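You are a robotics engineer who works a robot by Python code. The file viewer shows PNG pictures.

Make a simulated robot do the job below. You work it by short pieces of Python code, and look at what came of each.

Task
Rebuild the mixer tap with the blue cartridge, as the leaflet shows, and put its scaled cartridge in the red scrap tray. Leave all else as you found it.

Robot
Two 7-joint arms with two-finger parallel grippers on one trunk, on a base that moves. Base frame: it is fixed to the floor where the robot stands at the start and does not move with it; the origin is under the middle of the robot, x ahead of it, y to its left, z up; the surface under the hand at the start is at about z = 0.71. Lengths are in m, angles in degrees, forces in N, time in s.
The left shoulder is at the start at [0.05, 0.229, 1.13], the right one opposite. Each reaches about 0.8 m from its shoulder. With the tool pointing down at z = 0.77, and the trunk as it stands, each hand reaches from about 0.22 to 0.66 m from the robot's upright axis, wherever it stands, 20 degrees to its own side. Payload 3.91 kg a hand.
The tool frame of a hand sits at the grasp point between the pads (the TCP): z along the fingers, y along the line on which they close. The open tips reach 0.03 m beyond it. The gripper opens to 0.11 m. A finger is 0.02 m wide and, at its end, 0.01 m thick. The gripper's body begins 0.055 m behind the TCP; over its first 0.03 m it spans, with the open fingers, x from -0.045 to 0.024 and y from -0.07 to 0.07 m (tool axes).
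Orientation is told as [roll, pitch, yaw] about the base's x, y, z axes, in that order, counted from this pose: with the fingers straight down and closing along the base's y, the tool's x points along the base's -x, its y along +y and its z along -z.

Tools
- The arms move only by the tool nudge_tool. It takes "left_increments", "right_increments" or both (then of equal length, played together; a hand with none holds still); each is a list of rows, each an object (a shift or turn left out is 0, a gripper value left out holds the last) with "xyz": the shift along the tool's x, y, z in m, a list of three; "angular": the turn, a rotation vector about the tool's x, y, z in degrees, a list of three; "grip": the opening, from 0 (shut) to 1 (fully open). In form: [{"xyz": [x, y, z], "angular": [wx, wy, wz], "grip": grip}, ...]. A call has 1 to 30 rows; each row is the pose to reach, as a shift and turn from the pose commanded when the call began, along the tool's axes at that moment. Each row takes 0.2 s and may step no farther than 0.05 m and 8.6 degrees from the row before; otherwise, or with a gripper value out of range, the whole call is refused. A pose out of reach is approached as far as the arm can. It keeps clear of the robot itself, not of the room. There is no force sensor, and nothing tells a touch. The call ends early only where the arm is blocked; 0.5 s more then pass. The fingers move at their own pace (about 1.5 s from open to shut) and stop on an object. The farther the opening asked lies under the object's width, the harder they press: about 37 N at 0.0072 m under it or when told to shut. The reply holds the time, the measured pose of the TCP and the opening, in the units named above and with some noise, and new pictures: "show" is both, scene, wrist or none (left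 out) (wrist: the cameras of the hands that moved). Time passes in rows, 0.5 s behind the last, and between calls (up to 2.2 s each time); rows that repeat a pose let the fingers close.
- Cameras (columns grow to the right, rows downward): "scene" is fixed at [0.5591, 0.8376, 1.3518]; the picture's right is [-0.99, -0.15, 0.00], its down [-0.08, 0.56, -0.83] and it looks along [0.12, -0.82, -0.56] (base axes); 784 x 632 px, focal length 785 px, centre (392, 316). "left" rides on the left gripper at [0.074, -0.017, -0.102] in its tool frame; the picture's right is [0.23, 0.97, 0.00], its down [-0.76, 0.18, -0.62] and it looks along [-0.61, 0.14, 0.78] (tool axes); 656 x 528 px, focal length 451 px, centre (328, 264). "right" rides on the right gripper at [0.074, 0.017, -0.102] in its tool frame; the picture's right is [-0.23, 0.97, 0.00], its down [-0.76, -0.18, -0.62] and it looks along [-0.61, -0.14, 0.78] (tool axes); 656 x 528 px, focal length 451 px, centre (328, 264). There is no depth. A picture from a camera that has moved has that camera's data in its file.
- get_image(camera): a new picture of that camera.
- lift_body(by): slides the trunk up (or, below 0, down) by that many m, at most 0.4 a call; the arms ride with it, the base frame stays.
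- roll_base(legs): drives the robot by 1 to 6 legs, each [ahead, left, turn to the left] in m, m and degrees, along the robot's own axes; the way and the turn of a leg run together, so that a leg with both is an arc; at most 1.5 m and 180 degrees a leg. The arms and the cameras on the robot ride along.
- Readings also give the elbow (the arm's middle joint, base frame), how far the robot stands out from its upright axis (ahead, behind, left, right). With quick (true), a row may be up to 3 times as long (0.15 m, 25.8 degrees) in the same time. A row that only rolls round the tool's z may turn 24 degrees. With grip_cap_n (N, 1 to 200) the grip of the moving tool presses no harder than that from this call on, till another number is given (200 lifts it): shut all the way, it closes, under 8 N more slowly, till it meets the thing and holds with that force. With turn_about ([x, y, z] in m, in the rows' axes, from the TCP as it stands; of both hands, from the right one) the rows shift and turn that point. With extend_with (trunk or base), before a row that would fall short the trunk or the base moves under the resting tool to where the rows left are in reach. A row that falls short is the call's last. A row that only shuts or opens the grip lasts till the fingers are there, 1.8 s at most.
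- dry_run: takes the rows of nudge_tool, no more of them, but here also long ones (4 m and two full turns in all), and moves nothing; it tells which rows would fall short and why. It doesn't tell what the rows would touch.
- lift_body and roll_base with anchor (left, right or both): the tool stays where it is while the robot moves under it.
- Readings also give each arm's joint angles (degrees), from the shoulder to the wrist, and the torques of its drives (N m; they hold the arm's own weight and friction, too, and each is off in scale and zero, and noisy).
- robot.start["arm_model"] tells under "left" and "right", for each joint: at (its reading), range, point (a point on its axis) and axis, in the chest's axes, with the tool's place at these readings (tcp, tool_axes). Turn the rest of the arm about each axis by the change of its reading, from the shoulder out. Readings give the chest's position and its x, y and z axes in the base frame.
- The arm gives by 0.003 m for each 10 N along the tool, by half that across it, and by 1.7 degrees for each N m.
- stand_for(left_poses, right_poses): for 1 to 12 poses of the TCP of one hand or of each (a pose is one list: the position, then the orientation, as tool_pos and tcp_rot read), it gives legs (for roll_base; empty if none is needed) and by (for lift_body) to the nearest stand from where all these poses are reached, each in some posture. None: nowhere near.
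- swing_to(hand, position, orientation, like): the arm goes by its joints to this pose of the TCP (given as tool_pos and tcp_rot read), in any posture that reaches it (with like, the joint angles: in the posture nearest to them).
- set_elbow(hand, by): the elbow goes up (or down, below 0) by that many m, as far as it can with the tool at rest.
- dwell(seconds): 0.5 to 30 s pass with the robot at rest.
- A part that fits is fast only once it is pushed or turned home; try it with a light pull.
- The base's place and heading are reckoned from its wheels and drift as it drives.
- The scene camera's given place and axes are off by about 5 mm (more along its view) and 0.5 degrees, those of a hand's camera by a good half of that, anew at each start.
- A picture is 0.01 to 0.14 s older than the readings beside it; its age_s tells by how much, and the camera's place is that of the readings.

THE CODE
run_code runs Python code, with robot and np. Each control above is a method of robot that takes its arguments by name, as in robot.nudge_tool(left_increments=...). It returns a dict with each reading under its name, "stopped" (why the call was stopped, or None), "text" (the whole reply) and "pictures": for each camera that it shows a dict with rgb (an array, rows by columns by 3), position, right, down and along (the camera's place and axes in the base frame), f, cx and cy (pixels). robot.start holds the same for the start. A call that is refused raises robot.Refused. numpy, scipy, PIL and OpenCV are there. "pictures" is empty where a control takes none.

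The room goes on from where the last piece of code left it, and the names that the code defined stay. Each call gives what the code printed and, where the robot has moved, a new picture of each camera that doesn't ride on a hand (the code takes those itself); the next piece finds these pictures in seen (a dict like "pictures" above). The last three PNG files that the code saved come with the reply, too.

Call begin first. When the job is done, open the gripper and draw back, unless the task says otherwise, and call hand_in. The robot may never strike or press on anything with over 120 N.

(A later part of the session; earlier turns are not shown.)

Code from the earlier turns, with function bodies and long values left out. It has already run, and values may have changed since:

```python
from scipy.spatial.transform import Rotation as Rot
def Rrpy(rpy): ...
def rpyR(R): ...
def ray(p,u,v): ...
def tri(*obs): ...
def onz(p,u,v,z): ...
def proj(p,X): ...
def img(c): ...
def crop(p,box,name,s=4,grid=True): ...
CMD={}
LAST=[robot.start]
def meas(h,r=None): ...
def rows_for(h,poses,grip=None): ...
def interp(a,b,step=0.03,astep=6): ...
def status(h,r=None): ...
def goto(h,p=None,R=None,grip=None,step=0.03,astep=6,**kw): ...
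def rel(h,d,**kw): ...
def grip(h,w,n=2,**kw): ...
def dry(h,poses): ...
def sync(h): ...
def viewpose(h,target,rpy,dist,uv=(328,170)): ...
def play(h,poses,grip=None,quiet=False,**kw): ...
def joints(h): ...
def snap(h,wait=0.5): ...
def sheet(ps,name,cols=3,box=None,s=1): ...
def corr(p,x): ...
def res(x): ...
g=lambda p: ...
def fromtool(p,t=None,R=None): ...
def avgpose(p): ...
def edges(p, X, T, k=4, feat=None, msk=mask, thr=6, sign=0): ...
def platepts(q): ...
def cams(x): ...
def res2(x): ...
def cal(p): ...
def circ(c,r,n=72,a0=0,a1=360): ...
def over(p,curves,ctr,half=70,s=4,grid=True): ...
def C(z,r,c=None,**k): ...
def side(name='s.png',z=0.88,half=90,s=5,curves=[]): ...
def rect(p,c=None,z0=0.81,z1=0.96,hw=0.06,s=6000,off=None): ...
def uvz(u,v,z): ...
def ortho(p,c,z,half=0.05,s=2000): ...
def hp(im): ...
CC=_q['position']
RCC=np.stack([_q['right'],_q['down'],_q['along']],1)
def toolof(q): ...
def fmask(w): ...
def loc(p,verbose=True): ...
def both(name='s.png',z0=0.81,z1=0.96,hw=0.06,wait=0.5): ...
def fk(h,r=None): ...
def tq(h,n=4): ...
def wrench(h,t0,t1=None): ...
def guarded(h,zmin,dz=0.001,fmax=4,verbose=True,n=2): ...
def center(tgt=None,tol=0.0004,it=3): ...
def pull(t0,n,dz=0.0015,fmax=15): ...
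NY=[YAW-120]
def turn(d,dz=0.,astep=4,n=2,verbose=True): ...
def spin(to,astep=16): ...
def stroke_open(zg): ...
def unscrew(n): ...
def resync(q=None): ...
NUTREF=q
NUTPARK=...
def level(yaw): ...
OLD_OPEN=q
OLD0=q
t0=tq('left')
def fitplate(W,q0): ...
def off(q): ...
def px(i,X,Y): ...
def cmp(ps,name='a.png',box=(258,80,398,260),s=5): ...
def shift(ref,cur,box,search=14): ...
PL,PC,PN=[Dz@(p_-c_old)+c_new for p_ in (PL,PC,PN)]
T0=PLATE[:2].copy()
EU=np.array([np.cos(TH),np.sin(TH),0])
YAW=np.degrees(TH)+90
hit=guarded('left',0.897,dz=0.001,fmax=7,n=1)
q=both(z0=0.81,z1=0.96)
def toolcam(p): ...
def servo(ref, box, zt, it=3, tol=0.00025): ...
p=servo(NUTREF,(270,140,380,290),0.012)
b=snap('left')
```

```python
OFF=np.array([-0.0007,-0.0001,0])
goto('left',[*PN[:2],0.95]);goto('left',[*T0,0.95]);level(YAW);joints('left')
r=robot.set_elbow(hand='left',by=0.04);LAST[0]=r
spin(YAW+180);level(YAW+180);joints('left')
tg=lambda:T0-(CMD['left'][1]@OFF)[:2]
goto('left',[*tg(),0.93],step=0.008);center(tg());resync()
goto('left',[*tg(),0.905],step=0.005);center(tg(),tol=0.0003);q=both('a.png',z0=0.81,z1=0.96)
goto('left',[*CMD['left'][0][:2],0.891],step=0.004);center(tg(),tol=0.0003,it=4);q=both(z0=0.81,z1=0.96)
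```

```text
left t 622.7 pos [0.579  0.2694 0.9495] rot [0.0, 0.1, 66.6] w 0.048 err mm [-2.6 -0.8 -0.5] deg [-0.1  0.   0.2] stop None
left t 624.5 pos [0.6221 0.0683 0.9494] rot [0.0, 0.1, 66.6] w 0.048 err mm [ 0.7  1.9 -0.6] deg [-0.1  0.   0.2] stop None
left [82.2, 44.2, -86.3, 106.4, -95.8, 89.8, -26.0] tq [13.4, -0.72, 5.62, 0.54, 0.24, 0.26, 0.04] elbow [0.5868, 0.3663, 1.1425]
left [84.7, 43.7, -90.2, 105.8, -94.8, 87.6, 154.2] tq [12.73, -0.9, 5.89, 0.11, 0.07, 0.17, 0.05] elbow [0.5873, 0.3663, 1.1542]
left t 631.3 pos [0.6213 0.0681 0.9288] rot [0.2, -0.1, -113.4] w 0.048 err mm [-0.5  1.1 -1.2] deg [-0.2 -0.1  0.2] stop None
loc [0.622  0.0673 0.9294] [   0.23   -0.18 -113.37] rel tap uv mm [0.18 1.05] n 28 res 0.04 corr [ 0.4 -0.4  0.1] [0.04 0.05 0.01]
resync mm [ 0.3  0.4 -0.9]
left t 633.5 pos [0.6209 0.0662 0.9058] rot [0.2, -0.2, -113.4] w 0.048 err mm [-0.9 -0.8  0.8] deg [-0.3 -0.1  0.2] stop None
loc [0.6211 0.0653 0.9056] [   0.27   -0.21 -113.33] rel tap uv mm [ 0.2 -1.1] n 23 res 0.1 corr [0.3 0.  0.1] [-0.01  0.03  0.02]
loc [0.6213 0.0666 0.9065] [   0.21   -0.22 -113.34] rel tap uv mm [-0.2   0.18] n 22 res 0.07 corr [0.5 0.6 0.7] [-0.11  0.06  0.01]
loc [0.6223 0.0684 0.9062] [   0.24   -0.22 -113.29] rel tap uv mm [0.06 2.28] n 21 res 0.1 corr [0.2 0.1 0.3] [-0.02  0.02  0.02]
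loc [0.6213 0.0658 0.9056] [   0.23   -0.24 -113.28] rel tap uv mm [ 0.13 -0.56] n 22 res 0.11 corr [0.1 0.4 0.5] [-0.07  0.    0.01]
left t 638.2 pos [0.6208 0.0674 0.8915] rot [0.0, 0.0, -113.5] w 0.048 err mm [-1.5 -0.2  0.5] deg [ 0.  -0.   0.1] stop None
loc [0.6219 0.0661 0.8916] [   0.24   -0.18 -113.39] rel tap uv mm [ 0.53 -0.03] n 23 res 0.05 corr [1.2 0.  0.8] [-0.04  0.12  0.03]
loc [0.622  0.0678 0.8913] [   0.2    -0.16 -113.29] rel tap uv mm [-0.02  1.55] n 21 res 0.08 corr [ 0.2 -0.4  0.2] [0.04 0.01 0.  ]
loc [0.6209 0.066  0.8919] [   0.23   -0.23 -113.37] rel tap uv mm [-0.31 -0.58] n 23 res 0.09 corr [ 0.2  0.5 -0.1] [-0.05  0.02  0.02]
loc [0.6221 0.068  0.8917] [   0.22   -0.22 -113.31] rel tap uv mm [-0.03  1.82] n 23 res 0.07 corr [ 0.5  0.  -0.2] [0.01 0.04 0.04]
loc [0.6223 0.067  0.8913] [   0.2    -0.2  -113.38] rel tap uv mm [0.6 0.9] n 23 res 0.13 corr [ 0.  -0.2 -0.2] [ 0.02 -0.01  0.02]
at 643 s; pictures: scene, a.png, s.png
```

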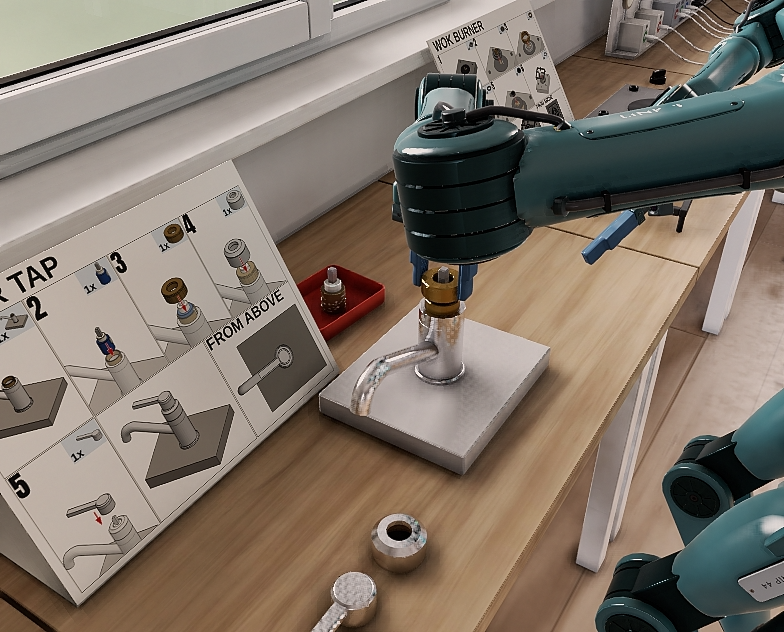

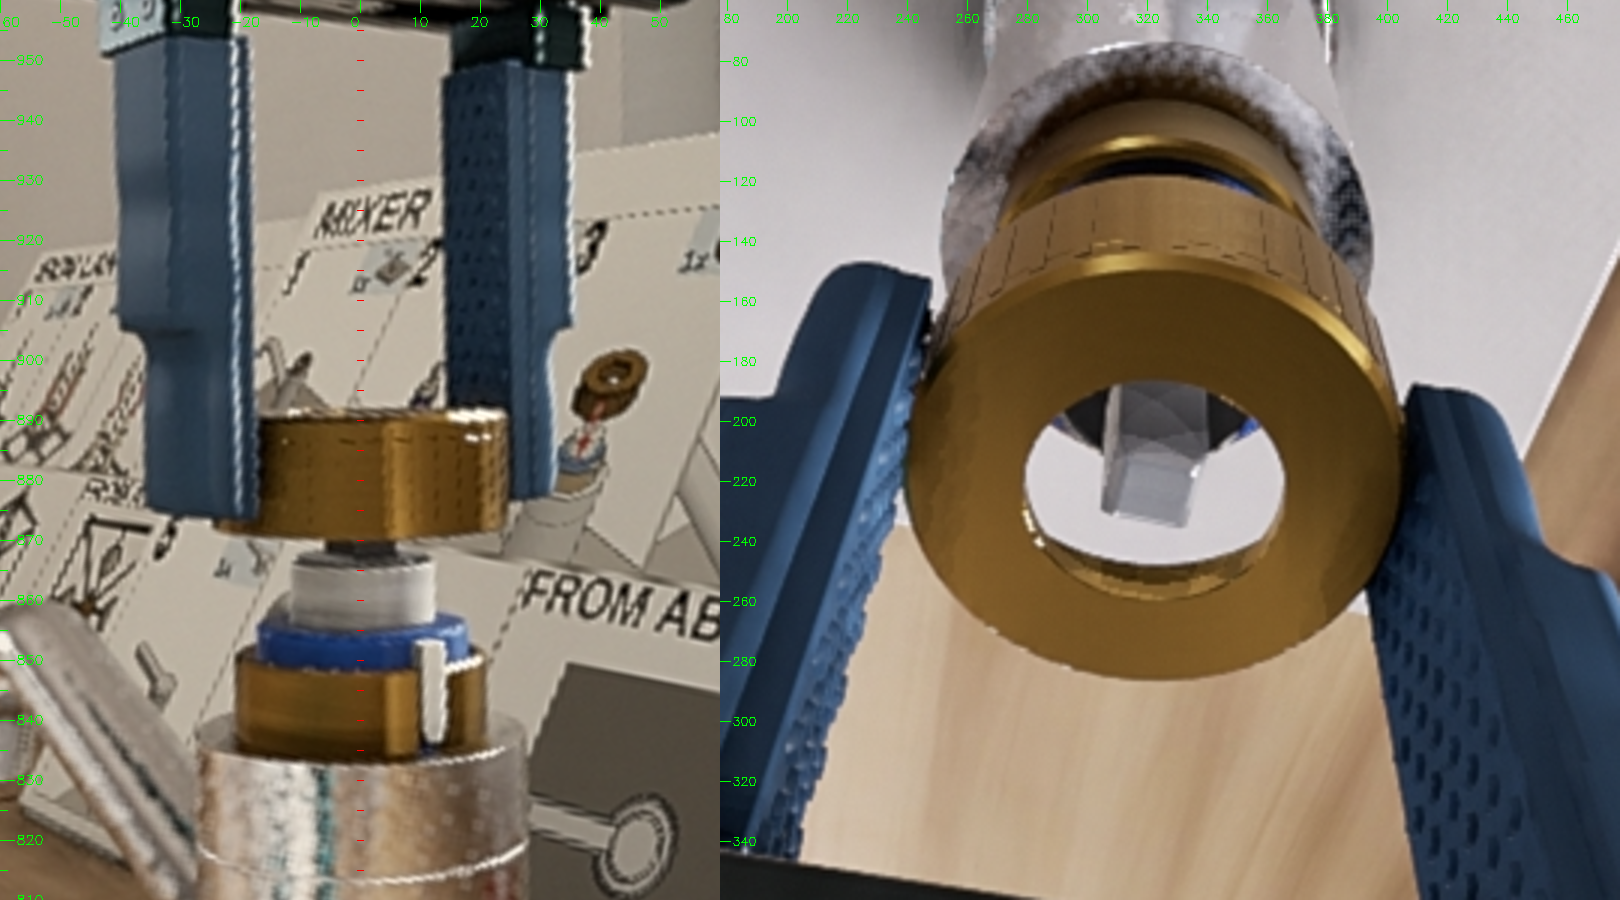

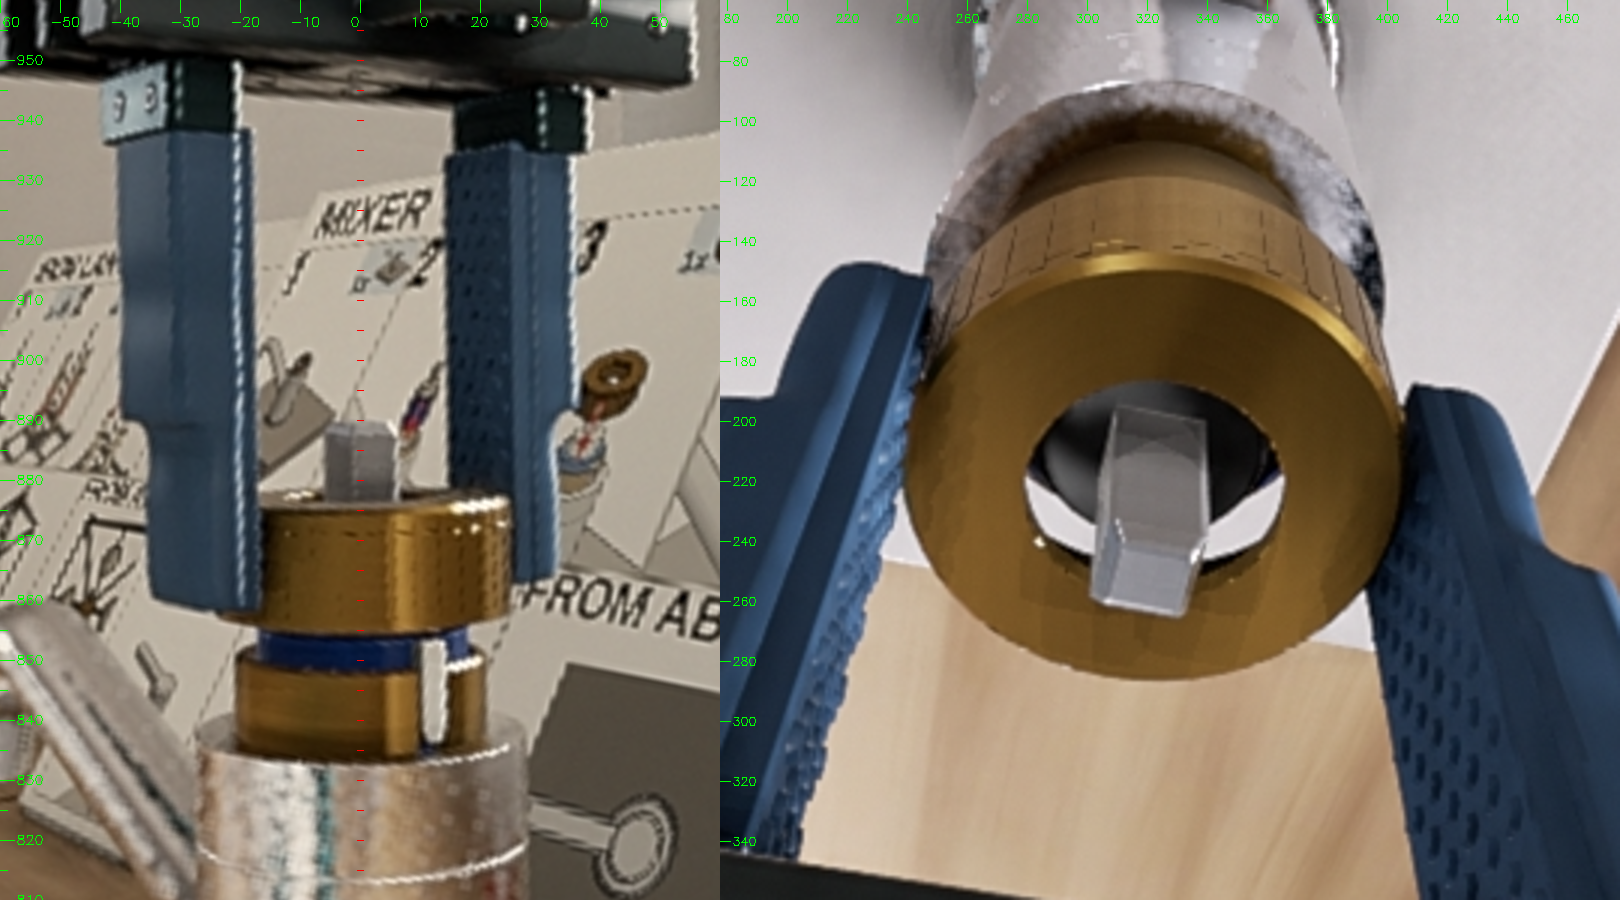

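```python
rel('left',-0.0003*EU,quiet=True)
hit=guarded('left',0.874,dz=0.001,fmax=4,n=1);print(hit)
q=both(z0=0.81,z1=0.96)
```

```text
cmd z 0.8900 meas [0.6217 0.066  0.8896] F [-0.3 -0.5 -0.1] [ 0.09 -0.05  0.01]
cmd z 0.8890 meas [0.6217 0.066  0.8893] F [-0.9 -0.7  0.3] [ 0.13 -0.14 -0.01]
cmd z 0.8880 meas [0.6216 0.0672 0.8886] F [ 0.1 -0.5  0.4] [ 0.1   0.02 -0.02]
cmd z 0.8870 meas [0.6205 0.0674 0.8887] F [-0.2 -0.5  0.2] [ 0.1  -0.02  0.02]
cmd z 0.8860 meas [0.6208 0.0673 0.8875] F [-0.6  0.2  0.7] [-0.04 -0.12  0.03]
cmd z 0.8850 meas [0.6223 0.0669 0.8857] F [ 0.  -1.1  0. ] [ 0.21  0.01 -0.01]
cmd z 0.8840 meas [0.6213 0.0671 0.8847] F [-0.1  0.1 -0.2] [-0.02 -0.03  0.01]
cmd z 0.8830 meas [0.6214 0.0671 0.8848] F [-0.6  0.7  0.3] [-0.13 -0.1  -0.01]
cmd z 0.8820 meas [0.6211 0.0661 0.8813] F [-0.3 -0.7  0.2] [ 0.13 -0.04 -0.01]
cmd z 0.8810 meas [0.6203 0.0682 0.8819] F [-0.6  0.4  0.6] [-0.09 -0.08 -0.01]
cmd z 0.8800 meas [0.6203 0.0682 0.8817] F [-0.6 -0.4  0.1] [ 0.06 -0.09 -0.01]
cmd z 0.8790 meas [0.6208 0.0669 0.8779] F [-1.6  3.9  1.4] [-0.14  0.16 -0.05]
cmd z 0.8780 meas [0.6208 0.0669 0.8779] F [-2.3  5.1 -2.3] [-0.47 -0.37  0.05]
cmd z 0.8770 meas [0.6208 0.0669 0.8779] F [-0.8  3.3 -4.6] [-0.22 -0.09  0.01]
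True
loc [0.6218 0.0669 0.8793] [   0.27   -0.31 -113.36] rel tap uv mm [0.16 0.66] n 24 res 0.1 corr [-0.1  0.4 -0.3] [-0.03 -0.01  0.  ]
at 658 s; pictures: scene, s.png
```

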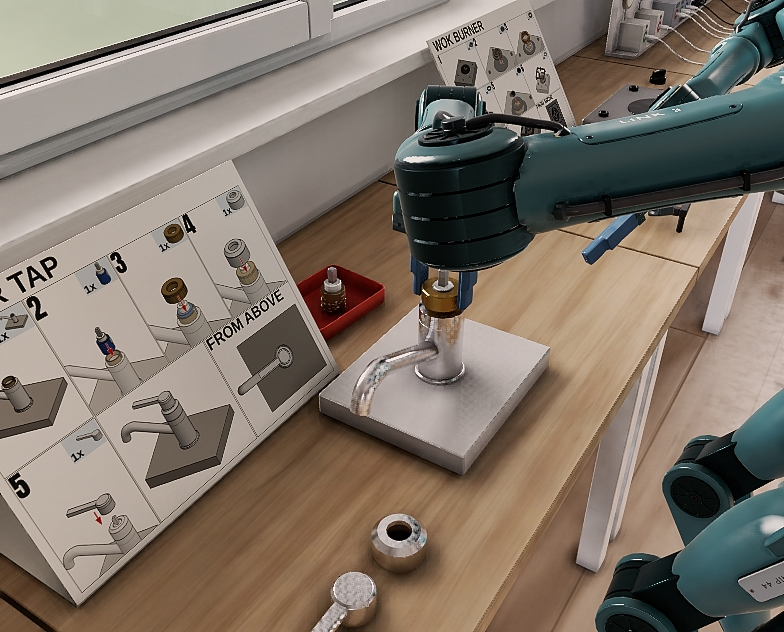

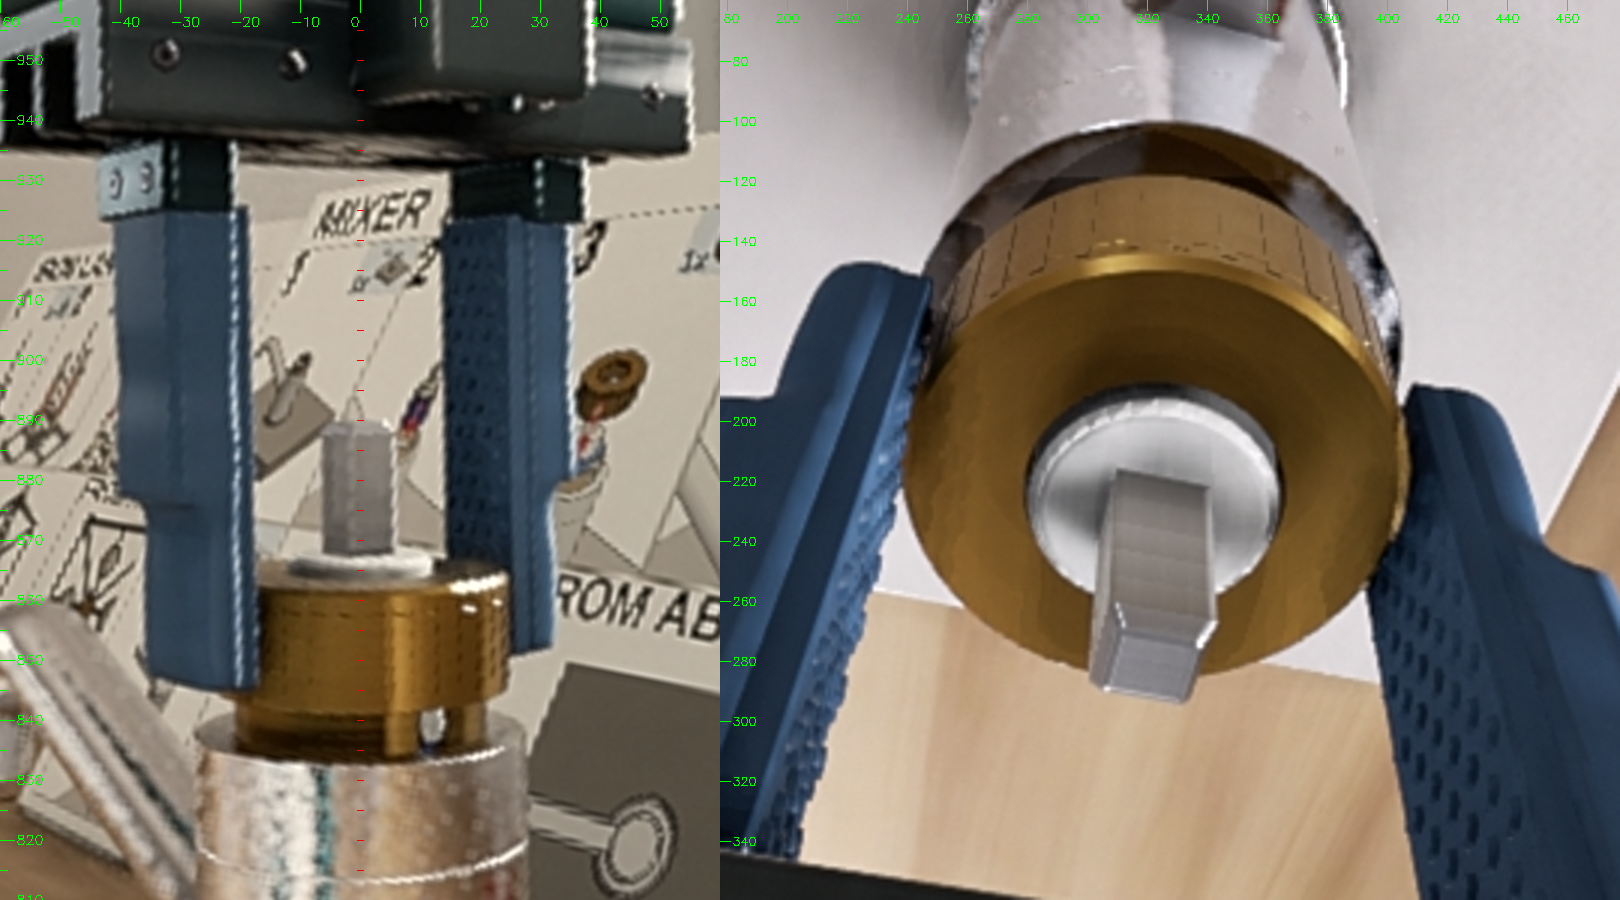

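```python
def turn(d,dz=0.,astep=4,n=2,verbose=True):
    NY[0]+=d
    p0,Ra=CMD['left'];k=int(np.ceil(abs(d)/astep));c=p0+Ra@OFF
    poses=[]
    for i in range(1,k+1):
        R=Rot.from_euler('z',d*i/k,degrees=True).as_matrix()@Ra;poses.append((c-R@OFF+np.array([0,0,dz*i/k]),R))
    play('left',poses,quiet=True);t1=tq('left',n);F=wrench('left',t0,t1)
    p,R=meas('left');lag=Rot.from_matrix(CMD['left'][1]@R.T).as_rotvec(degrees=True)[2]
    if verbose: print('yaw %.1f lag %.1f cmdz %.4f'%(NY[0],lag,CMD['left'][0][2]),'w',LAST[0]['left_width'],'F',np.round(F[:3],1),np.round(F[3:],2),'j7',LAST[0]['left_joint angles'][6],round(t1[6],2),end=' ')
    return F,lag
IN=[0.]
def screw(n,d=20,tmax=0.35):
    for k in range(n):
        F,lag=turn(-d,dz=-0.0015*d/360,astep=5,n=1);IN[0]+=d
        q=loc(snap('left'),verbose=False);print('| in',IN[0],'z',round(q['tt'][2],4),'elb',LAST[0]['left_elbow'][2])
        if abs(F[5])>tmax or np.linalg.norm(F[:3])>20 or LAST[0]['left_elbow'][2]<0.97 or abs(lag)>1.0: print('STOP');return False
    return True
t0=tq('left')
screw(15)
q=both(z0=0.81,z1=0.96);zb=q['tt'][2]
rel('left',[0,0,0.002],quiet=True);t0=tq('left');pull(t0,3,dz=0.001,fmax=8);q=loc(snap('left'));print('rise under pull mm',(q['tt'][2]-zb)*1000)
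```

```text
yaw 226.4 lag -0.2 cmdz 0.8769 w 0.048 F [ 0.8 -3.7 -0.6] [ 0.11  0.02 -0.06] j7 133.8 -0.04 | in 20.0 z 0.8788 elb 1.127
yaw 206.4 lag -0.4 cmdz 0.8768 w 0.048 F [ 1.  -3.7 -0.4] [ 0.24  0.01 -0.02] j7 113.8 0.0 | in 40.0 z 0.879 elb 1.1294
yaw 186.4 lag -0.3 cmdz 0.8768 w 0.048 F [ 0.8 -2.2 -0.4] [ 0.39  0.1  -0.03] j7 93.7 -0.01 | in 60.0 z 0.8791 elb 1.1318
yaw 166.4 lag -0.2 cmdz 0.8767 w 0.048 F [-1.9 -3.6 -1.5] [ 0.02 -0.02 -0.02] j7 73.7 0.0 | in 80.0 z 0.879 elb 1.136
yaw 146.4 lag -0.4 cmdz 0.8766 w 0.048 F [-1.9 -3.8 -1. ] [ 0.07  0.06 -0.05] j7 53.9 -0.03 | in 100.0 z 0.879 elb 1.1406
yaw 126.4 lag -0.3 cmdz 0.8765 w 0.048 F [-1.3 -4.1  1.1] [ 0.29  0.19 -0.03] j7 33.8 -0.01 | in 120.0 z 0.8788 elb 1.1396
yaw 106.4 lag -0.5 cmdz 0.8764 w 0.048 F [-1.5 -4.2 -1.1] [ 0.21  0.07 -0.04] j7 14.1 -0.02 | in 140.0 z 0.8787 elb 1.1438
yaw 86.4 lag -0.3 cmdz 0.8763 w 0.048 F [-1.3 -4.5 -1.8] [ 0.31 -0.47  0.08] j7 -5.8 0.1 | in 160.0 z 0.8789 elb 1.1444
yaw 66.4 lag -0.3 cmdz 0.8763 w 0.048 F [ 1.1 -4.7  0.1] [ 0.44  0.32 -0.05] j7 -25.7 -0.03 | in 180.0 z 0.8784 elb 1.1459
yaw 46.4 lag -0.4 cmdz 0.8762 w 0.048 F [ 3.7 -5.  -0.2] [ 0.5   0.33 -0.03] j7 -45.5 -0.01 | in 200.0 z 0.8784 elb 1.1493
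yaw 26.4 lag -0.5 cmdz 0.8761 w 0.048 F [-0.4 -5.9 -1.7] [ 0.58  0.27 -0.04] j7 -65.3 -0.02 | in 220.0 z 0.8783 elb 1.1514
yaw 6.4 lag -0.6 cmdz 0.8760 w 0.048 F [ 1.5 -3.3 -1.7] [-0.09  0.34 -0.09] j7 -85.3 -0.07 | in 240.0 z 0.8784 elb 1.1538
yaw -13.6 lag -0.2 cmdz 0.8759 w 0.048 F [ 0.8 -2.7  0.5] [-0.06  0.24 -0.04] j7 -105.4 -0.02 | in 260.0 z 0.8783 elb 1.1552
yaw -33.6 lag -0.4 cmdz 0.8758 w 0.048 F [-1.2 -5.  -2.2] [ 0.44  0.18 -0.03] j7 -125.1 -0.01 | in 280.0 z 0.8781 elb 1.1564
yaw -53.6 lag -0.2 cmdz 0.8758 w 0.048 F [ 0.9 -4.6 -2.2] [ 0.38  0.2  -0.05] j7 -145.2 -0.03 | in 300.0 z 0.8781 elb 1.1591
loc [0.621  0.0671 0.8781] [  0.13  -0.01 -53.34] rel tap uv mm [-0.66  0.46] n 25 res 0.05 corr [ 0.2 -0.   0.3] [-0.01  0.01  0.01]
cmd z 0.8788 [0.6199 0.0674 0.8773] 0.048 F [-0.1  0.4  2.3] [ 0.07  0.05 -0.03]
cmd z 0.8798 [0.62   0.0674 0.8774] 0.048 F [ 3.1 -0.3  5.5] [0.15 0.08 0.01]
cmd z 0.8808 [0.62   0.0674 0.8774] 0.048 F [ 4.3 -0.8  9. ] [0.16 0.06 0.04]
loc [0.621  0.067  0.8781] [  0.12   0.   -53.29] rel tap uv mm [-0.65  0.44] n 25 res 0.04 corr [ 0.2 -0.1  0.4] [-0.01 -0.    0.03]
rise under pull mm -0.025083405989390073
at 700 s; pictures: scene, s.png
```

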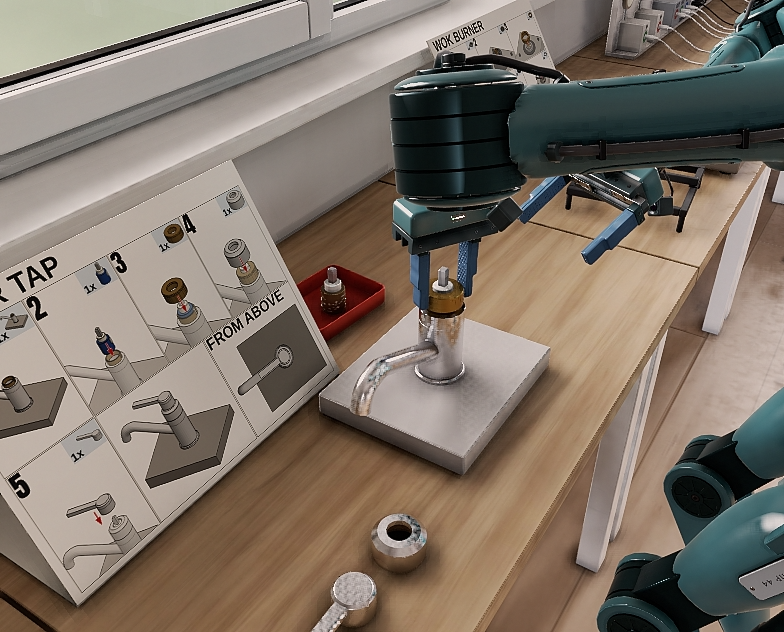

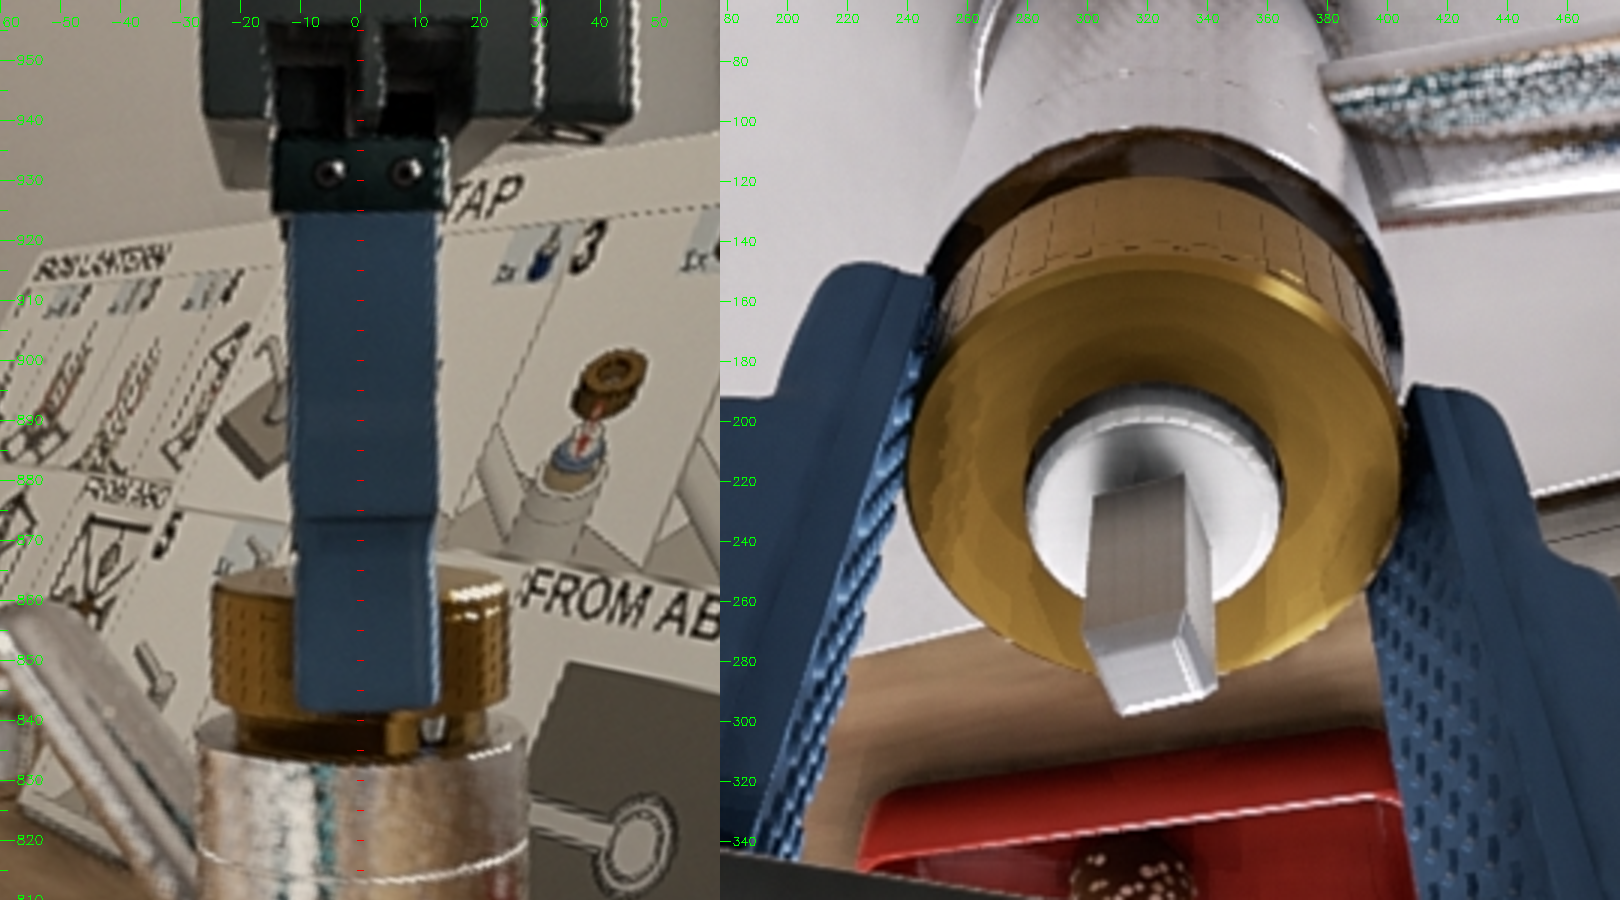

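```python
def regrip(zg,relax):
    global OFF
    rel('left',[0,0,relax],quiet=True)
    grip('left',0.068,quiet=True);OFF=np.zeros(3)
    spin(YAW+180);resync()
    goto('left',[*T0,zg],quiet=True);center(it=2,tol=0.0005)
    grip('left',0.0,n=3,quiet=True);return loc(snap('left'))
q=regrip(0.8765,-0.0025);t0=tq('left');rel('left',[0,0,-0.0007],quiet=True)
if screw(10,d=30):
    q=regrip(0.8752,0.0007);t0=tq('left');rel('left',[0,0,-0.0007],quiet=True)
    screw(10,d=30)
q=both(z0=0.80,z1=0.95)
```

```text
resync mm [-0.4 -0.6  0.4]
loc [0.6212 0.0665 0.8761] [   0.13   -0.24 -113.37] rel tap uv mm [-0.25  0.01] n 24 res 0.1 corr [0.3 0.  0.6] [-0.03  0.02 -0.  ]
loc [0.6216 0.0665 0.8763] [   0.18   -0.23 -113.3 ] rel tap uv mm [0.19 0.17] n 19 res 0.07 corr [0.3 0.1 0.5] [-0.03  0.03  0.01]
yaw 216.4 lag -0.4 cmdz 0.8757 w 0.048 F [ 1.9  2.3 -0.2] [-0.43 -0.24  0.01] j7 123.3 0.04 | in 330.0 z 0.8761 elb 1.1207
yaw 186.4 lag -0.2 cmdz 0.8755 w 0.048 F [ 1.  -1.8 -2.5] [ 0.26  0.06 -0.02] j7 93.4 0.01 | in 360.0 z 0.876 elb 1.1289
yaw 156.4 lag -0.2 cmdz 0.8754 w 0.048 F [ 0.6 -1.4 -0.6] [0.25 0.08 0.  ] j7 63.7 0.03 | in 390.0 z 0.8759 elb 1.1308
yaw 126.4 lag -0.1 cmdz 0.8753 w 0.048 F [ 1.3 -2.4 -0.6] [0.41 0.25 0.03] j7 33.7 0.06 | in 420.0 z 0.8757 elb 1.1392
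yaw 96.4 lag -0.2 cmdz 0.8752 w 0.048 F [ 1.4 -2.6 -3.1] [ 0.39  0.31 -0.04] j7 3.8 -0.01 | in 450.0 z 0.8756 elb 1.1391
yaw 66.4 lag -0.4 cmdz 0.8750 w 0.048 F [ 2.1 -6.2 -1.4] [ 0.62  0.32 -0.01] j7 -25.8 0.02 | in 480.0 z 0.8753 elb 1.1459
yaw 36.4 lag -0.3 cmdz 0.8749 w 0.048 F [-1.3 -3.5 -3.7] [0.42 0.18 0.02] j7 -55.8 0.05 | in 510.0 z 0.8752 elb 1.147
yaw 6.4 lag -0.4 cmdz 0.8748 w 0.048 F [-1.9 -2.1 -1.2] [ 0.24  0.11 -0.03] j7 -85.2 0.0 | in 540.0 z 0.8752 elb 1.1483
yaw -23.6 lag -0.3 cmdz 0.8747 w 0.048 F [ 2.3 -6.2 -3.9] [1.32 0.52 0.06] j7 -115.4 0.09 | in 570.0 z 0.8752 elb 1.1529
yaw -53.6 lag -0.4 cmdz 0.8745 w 0.048 F [ 3.1 -3.7 -1.4] [ 0.81  0.84 -0.07] j7 -145.1 -0.04 | in 600.0 z 0.875 elb 1.1551
resync mm [ 0.6 -0.  -0.1]
loc [0.6221 0.0663 0.8752] [   0.05   -0.07 -113.45] rel tap uv mm [0.63 0.21] n 27 res 0.06 corr [ 0.1  0.1 -0.1] [-0.01  0.01  0.01]
loc [0.6209 0.0659 0.8751] [   0.03   -0.02 -113.44] rel tap uv mm [-0.21 -0.63] n 26 res 0.07 corr [-0.1 -0.7  0.1] [ 0.07 -0.02 -0.  ]
loc [0.6213 0.0657 0.8752] [   0.09   -0.04 -113.42] rel tap uv mm [ 0.17 -0.66] n 24 res 0.11 corr [-0.2 -0.7 -0. ] [ 0.07 -0.02 -0.01]
yaw 216.4 lag -0.1 cmdz 0.8744 w 0.0483 F [ 3.  -0.2 -2.7] [ 0.01  0.23 -0.1 ] j7 122.8 -0.06 | in 630.0 z 0.875 elb 1.1175
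yaw 186.4 lag -0.5 cmdz 0.8742 w 0.0483 F [ 3.3 -0.  -2.9] [-0.05  0.18 -0.04] j7 93.6 -0.01 | in 660.0 z 0.8751 elb 1.1228
yaw 156.4 lag -0.3 cmdz 0.8741 w 0.0483 F [ 3.1 -1.2 -3.5] [0.4  0.17 0.  ] j7 63.6 0.04 | in 690.0 z 0.875 elb 1.1269
yaw 126.4 lag -0.1 cmdz 0.8740 w 0.0483 F [ 5.5 -4.  -3.6] [ 0.32  0.76 -0.11] j7 33.7 -0.07 | in 720.0 z 0.8749 elb 1.1355
yaw 96.4 lag -0.2 cmdz 0.8739 w 0.0483 F [ 2.9 -3.  -4.5] [ 0.2  -0.19  0.05] j7 3.8 0.09 | in 750.0 z 0.8747 elb 1.1371
yaw 66.4 lag -0.4 cmdz 0.8737 w 0.0483 F [ 4.7 -5.  -2.1] [ 0.59  0.41 -0.09] j7 -26.0 -0.05 | in 780.0 z 0.8744 elb 1.1437
yaw 36.4 lag -0.3 cmdz 0.8736 w 0.0483 F [ 2.8 -4.4 -0.4] [ 0.69  0.77 -0.1 ] j7 -55.8 -0.06 | in 810.0 z 0.8744 elb 1.1456
yaw 6.4 lag -0.3 cmdz 0.8735 w 0.0483 F [ 2.1 -4.7 -1.5] [ 0.97  0.54 -0.01] j7 -85.2 0.02 | in 840.0 z 0.8743 elb 1.1497
yaw -23.6 lag -0.6 cmdz 0.8734 w 0.0483 F [ 1.9 -3.1 -1.1] [ 0.45  0.53 -0.06] j7 -115.0 -0.03 | in 870.0 z 0.8743 elb 1.1552
yaw -53.6 lag -0.4 cmdz 0.8732 w 0.0483 F [ 3.  -4.8 -1.2] [ 0.79  0.83 -0.08] j7 -145.0 -0.04 | in 900.0 z 0.8741 elb 1.1593
loc [0.6216 0.0667 0.8741] [ -0.04  -0.43 -53.26] rel tap uv mm [0.03 0.36] n 26 res 0.07 corr [ 0.3  0.5 -0.1] [-0.04  0.02  0.01]
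at 776 s; pictures: scene, s.png
```

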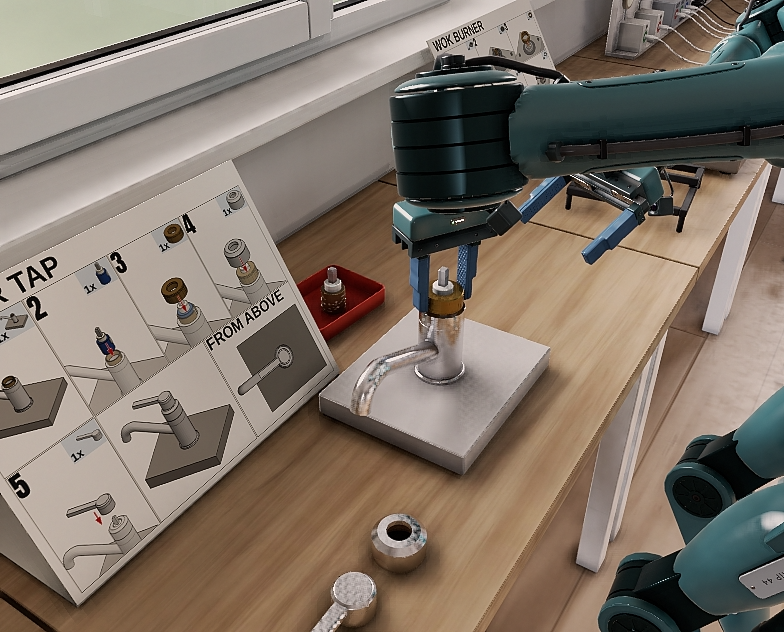

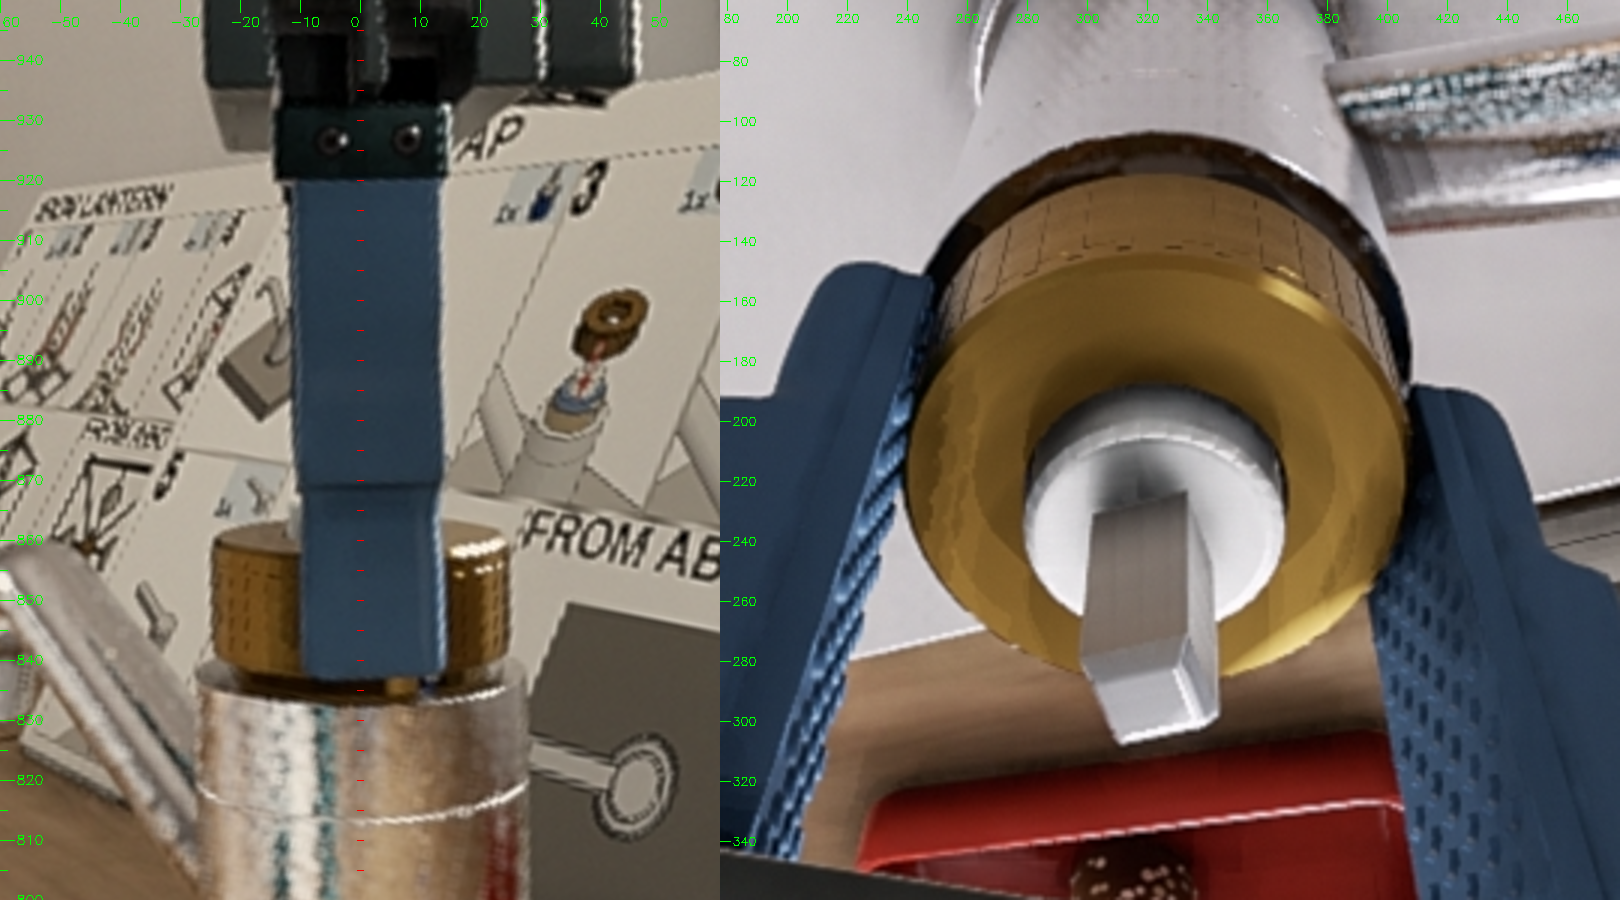

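```python
q=regrip(0.8740,0.0007);t0=tq('left');rel('left',[0,0,-0.0005],quiet=True)
ok=screw(7,d=20,tmax=0.3)
if ok: ok=screw(8,d=4,tmax=0.3)
if ok: ok=screw(30,d=2,tmax=0.35)
q=both(z0=0.80,z1=0.95)
```

```text
resync mm [0.3 0.2 0.8]
loc [0.6213 0.0658 0.8735] [  -0.01   -0.08 -113.42] rel tap uv mm [ 0.12 -0.56] n 27 res 0.07 corr [ 0.4 -0.2  0. ] [0.01 0.04 0.  ]
loc [0.6212 0.0663 0.8736] [  -0.01   -0.07 -113.41] rel tap uv mm [-0.18 -0.14] n 28 res 0.06 corr [ 0.3 -0.1 -0.2] [ 0.03  0.04 -0.  ]
loc [0.6215 0.0661 0.8735] [   0.07   -0.08 -113.4 ] rel tap uv mm [ 0.2  -0.15] n 22 res 0.08 corr [ 0.3 -0.1 -0.1] [0.02 0.03 0.  ]
yaw 226.4 lag -0.1 cmdz 0.8734 w 0.0479 F [ 1.8 -0.7 -2.1] [ 0.78  0.51 -0.02] j7 132.7 0.01 | in 920.0 z 0.8734 elb 1.1151
yaw 206.4 lag -0.1 cmdz 0.8733 w 0.0479 F [ 0.3  2.4 -1.6] [-0.03  0.34 -0.11] j7 112.8 -0.08 | in 940.0 z 0.8734 elb 1.1155
yaw 186.4 lag -0.1 cmdz 0.8733 w 0.0479 F [-1.8 -1.4 -3. ] [ 0.2   0.11 -0.05] j7 93.1 -0.02 | in 960.0 z 0.8735 elb 1.1256
yaw 166.4 lag -0.3 cmdz 0.8732 w 0.0479 F [-1.5 -0.6 -1.1] [ 0.88  0.37 -0.01] j7 73.4 0.02 | in 980.0 z 0.8734 elb 1.127
yaw 146.4 lag -0.5 cmdz 0.8731 w 0.0479 F [-0.  -2.5 -1.4] [ 0.48 -0.35  0.11] j7 53.8 0.14 | in 1000.0 z 0.8732 elb 1.1298
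yaw 126.4 lag -0.2 cmdz 0.8730 w 0.0479 F [ 0.3 -1.5 -0.5] [ 0.35 -0.28  0.08] j7 33.8 0.11 | in 1020.0 z 0.8733 elb 1.1335
yaw 106.4 lag -0.2 cmdz 0.8729 w 0.0479 F [-1.3  0.6 -2.1] [0.23 0.07 0.06] j7 13.7 0.09 | in 1040.0 z 0.8731 elb 1.1343
yaw 102.4 lag -0.3 cmdz 0.8729 w 0.0479 F [-0.1 -0.  -1.8] [ 0.38  0.59 -0.1 ] j7 9.9 -0.07 | in 1044.0 z 0.873 elb 1.1343
yaw 98.4 lag -0.2 cmdz 0.8729 w 0.0479 F [ 0.2  0.7 -2.3] [ 0.32 -0.18  0.09] j7 5.7 0.12 | in 1048.0 z 0.8731 elb 1.1343
yaw 94.4 lag -0.2 cmdz 0.8729 w 0.0479 F [ 1.5 -2.7 -3.1] [0.49 0.25 0.01] j7 1.7 0.04 | in 1052.0 z 0.8731 elb 1.1361
yaw 90.4 lag -0.0 cmdz 0.8729 w 0.0479 F [ 0.8  0.1 -0.7] [0.5  0.14 0.  ] j7 -2.4 0.03 | in 1056.0 z 0.873 elb 1.1422
yaw 86.4 lag -0.2 cmdz 0.8728 w 0.0479 F [-0.7 -0.4 -2.6] [ 0.42  0.4  -0.02] j7 -6.3 0.01 | in 1060.0 z 0.8732 elb 1.1422
yaw 82.4 lag -0.4 cmdz 0.8728 w 0.0479 F [ 0.3  1.  -3. ] [0.22 0.01 0.03] j7 -10.1 0.06 | in 1064.0 z 0.873 elb 1.1404
yaw 78.4 lag -0.5 cmdz 0.8728 w 0.0479 F [-1.6 -0.5 -0.9] [ 0.68  0.16 -0.09] j7 -13.9 -0.06 | in 1068.0 z 0.8731 elb 1.1421
yaw 74.4 lag -0.4 cmdz 0.8728 w 0.0479 F [-1.3  0.  -1.1] [ 0.51  0.16 -0.04] j7 -18.0 -0.01 | in 1072.0 z 0.8729 elb 1.1421
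yaw 72.4 lag -0.5 cmdz 0.8728 w 0.0479 F [-0.8 -0.3 -1.7] [ 0.57  0.34 -0.09] j7 -19.9 -0.06 | in 1074.0 z 0.8729 elb 1.1421
yaw 70.4 lag -0.5 cmdz 0.8728 w 0.0479 F [-0.5 -1.3 -0.9] [ 0.26  0.67 -0.21] j7 -21.9 -0.18 | in 1076.0 z 0.8729 elb 1.1421
yaw 68.4 lag -0.5 cmdz 0.8728 w 0.0479 F [-0.1 -1.  -3. ] [ 0.59 -0.01  0.04] j7 -23.9 0.07 | in 1078.0 z 0.8728 elb 1.1421
yaw 66.4 lag -0.6 cmdz 0.8727 w 0.0479 F [ 1.1 -0.5 -1. ] [ 0.56  0.38 -0.08] j7 -25.9 -0.05 | in 1080.0 z 0.8727 elb 1.1412
yaw 64.4 lag -0.7 cmdz 0.8727 w 0.0479 F [ 2.3 -2.8 -0.7] [ 0.58  0.66 -0.13] j7 -27.8 -0.1 | in 1082.0 z 0.8727 elb 1.1412
yaw 62.4 lag -0.4 cmdz 0.8727 w 0.0479 F [ 0.4 -0.9 -3.4] [ 0.47 -0.03 -0.11] j7 -30.1 -0.08 | in 1084.0 z 0.8727 elb 1.1412
yaw 60.4 lag -0.6 cmdz 0.8727 w 0.0479 F [-2.1 -0.5 -2.9] [ 0.4  -0.12 -0.11] j7 -31.7 -0.08 | in 1086.0 z 0.8727 elb 1.1396
yaw 58.4 lag -0.3 cmdz 0.8727 w 0.0479 F [-0.  -3.4 -3.3] [ 0.45  0.59 -0.21] j7 -34.0 -0.18 | in 1088.0 z 0.8727 elb 1.1396
yaw 56.4 lag -0.5 cmdz 0.8727 w 0.0479 F [-0.9 -3.9 -3.7] [ 0.61  0.29 -0.14] j7 -35.8 -0.11 | in 1090.0 z 0.8727 elb 1.1396
yaw 54.4 lag -0.6 cmdz 0.8727 w 0.0479 F [ 0.5 -1.2 -2.9] [ 0.64  0.43 -0.18] j7 -37.8 -0.15 | in 1092.0 z 0.8727 elb 1.1448
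yaw 52.4 lag -0.7 cmdz 0.8727 w 0.0479 F [ 2.  -2.5 -3.5] [ 0.38  0.74 -0.26] j7 -39.6 -0.23 | in 1094.0 z 0.8727 elb 1.141
yaw 50.4 lag -0.5 cmdz 0.8727 w 0.0479 F [-0.4 -2.2 -3.5] [ 0.36 -0.21 -0.06] j7 -41.8 -0.03 | in 1096.0 z 0.8727 elb 1.141
yaw 48.4 lag -0.7 cmdz 0.8727 w 0.0479 F [ 2.3 -3.3 -3.3] [ 0.59  0.61 -0.27] j7 -43.6 -0.24 | in 1098.0 z 0.8727 elb 1.141
yaw 46.4 lag -0.7 cmdz 0.8727 w 0.0479 F [-0.  -4.  -3.3] [ 0.75  0.6  -0.29] j7 -45.5 -0.26 | in 1100.0 z 0.8728 elb 1.141
yaw 44.4 lag -0.8 cmdz 0.8727 w 0.0479 F [-1.1 -4.1 -4. ] [ 0.75  0.25 -0.17] j7 -47.4 -0.14 | in 1102.0 z 0.8727 elb 1.141
yaw 42.4 lag -0.6 cmdz 0.8726 w 0.0479 F [ 0.9 -1.7 -3. ] [ 0.15  0.39 -0.32] j7 -49.4 -0.3 | in 1104.0 z 0.8728 elb 1.1435
yaw 40.4 lag -0.6 cmdz 0.8726 w 0.0479 F [-3.2 -0.2 -3. ] [ 0.4  -0.25 -0.15] j7 -51.5 -0.12 | in 1106.0 z 0.8727 elb 1.1435
yaw 38.4 lag -0.8 cmdz 0.8726 w 0.0479 F [ 1.8 -4.2 -4. ] [ 0.94  0.52 -0.22] j7 -53.1 -0.19 | in 1108.0 z 0.8728 elb 1.1435
yaw 36.4 lag -0.8 cmdz 0.8726 w 0.0479 F [-0.8 -1.3 -1.4] [ 0.25  0.58 -0.32] j7 -55.2 -0.3 | in 1110.0 z 0.8729 elb 1.1435
yaw 34.4 lag -0.7 cmdz 0.8726 w 0.0479 F [-0.7 -1.5 -3.2] [ 0.65  0.68 -0.34] j7 -57.2 -0.32 | in 1112.0 z 0.8727 elb 1.1435
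yaw 32.4 lag -0.9 cmdz 0.8726 w 0.0479 F [-1.1 -2.9 -3.4] [ 0.51  0.28 -0.36] j7 -59.0 -0.34 | in 1114.0 z 0.8727 elb 1.1444
STOP
loc [0.6211 0.0667 0.8727] [ 0.03 -0.12 33.17] rel tap uv mm [-0.38  0.2 ] n 29 res 0.06 corr [-0.7 -0.1  0.1] [ 0.01 -0.05 -0.03]
at 848 s; pictures: scene, s.png
```

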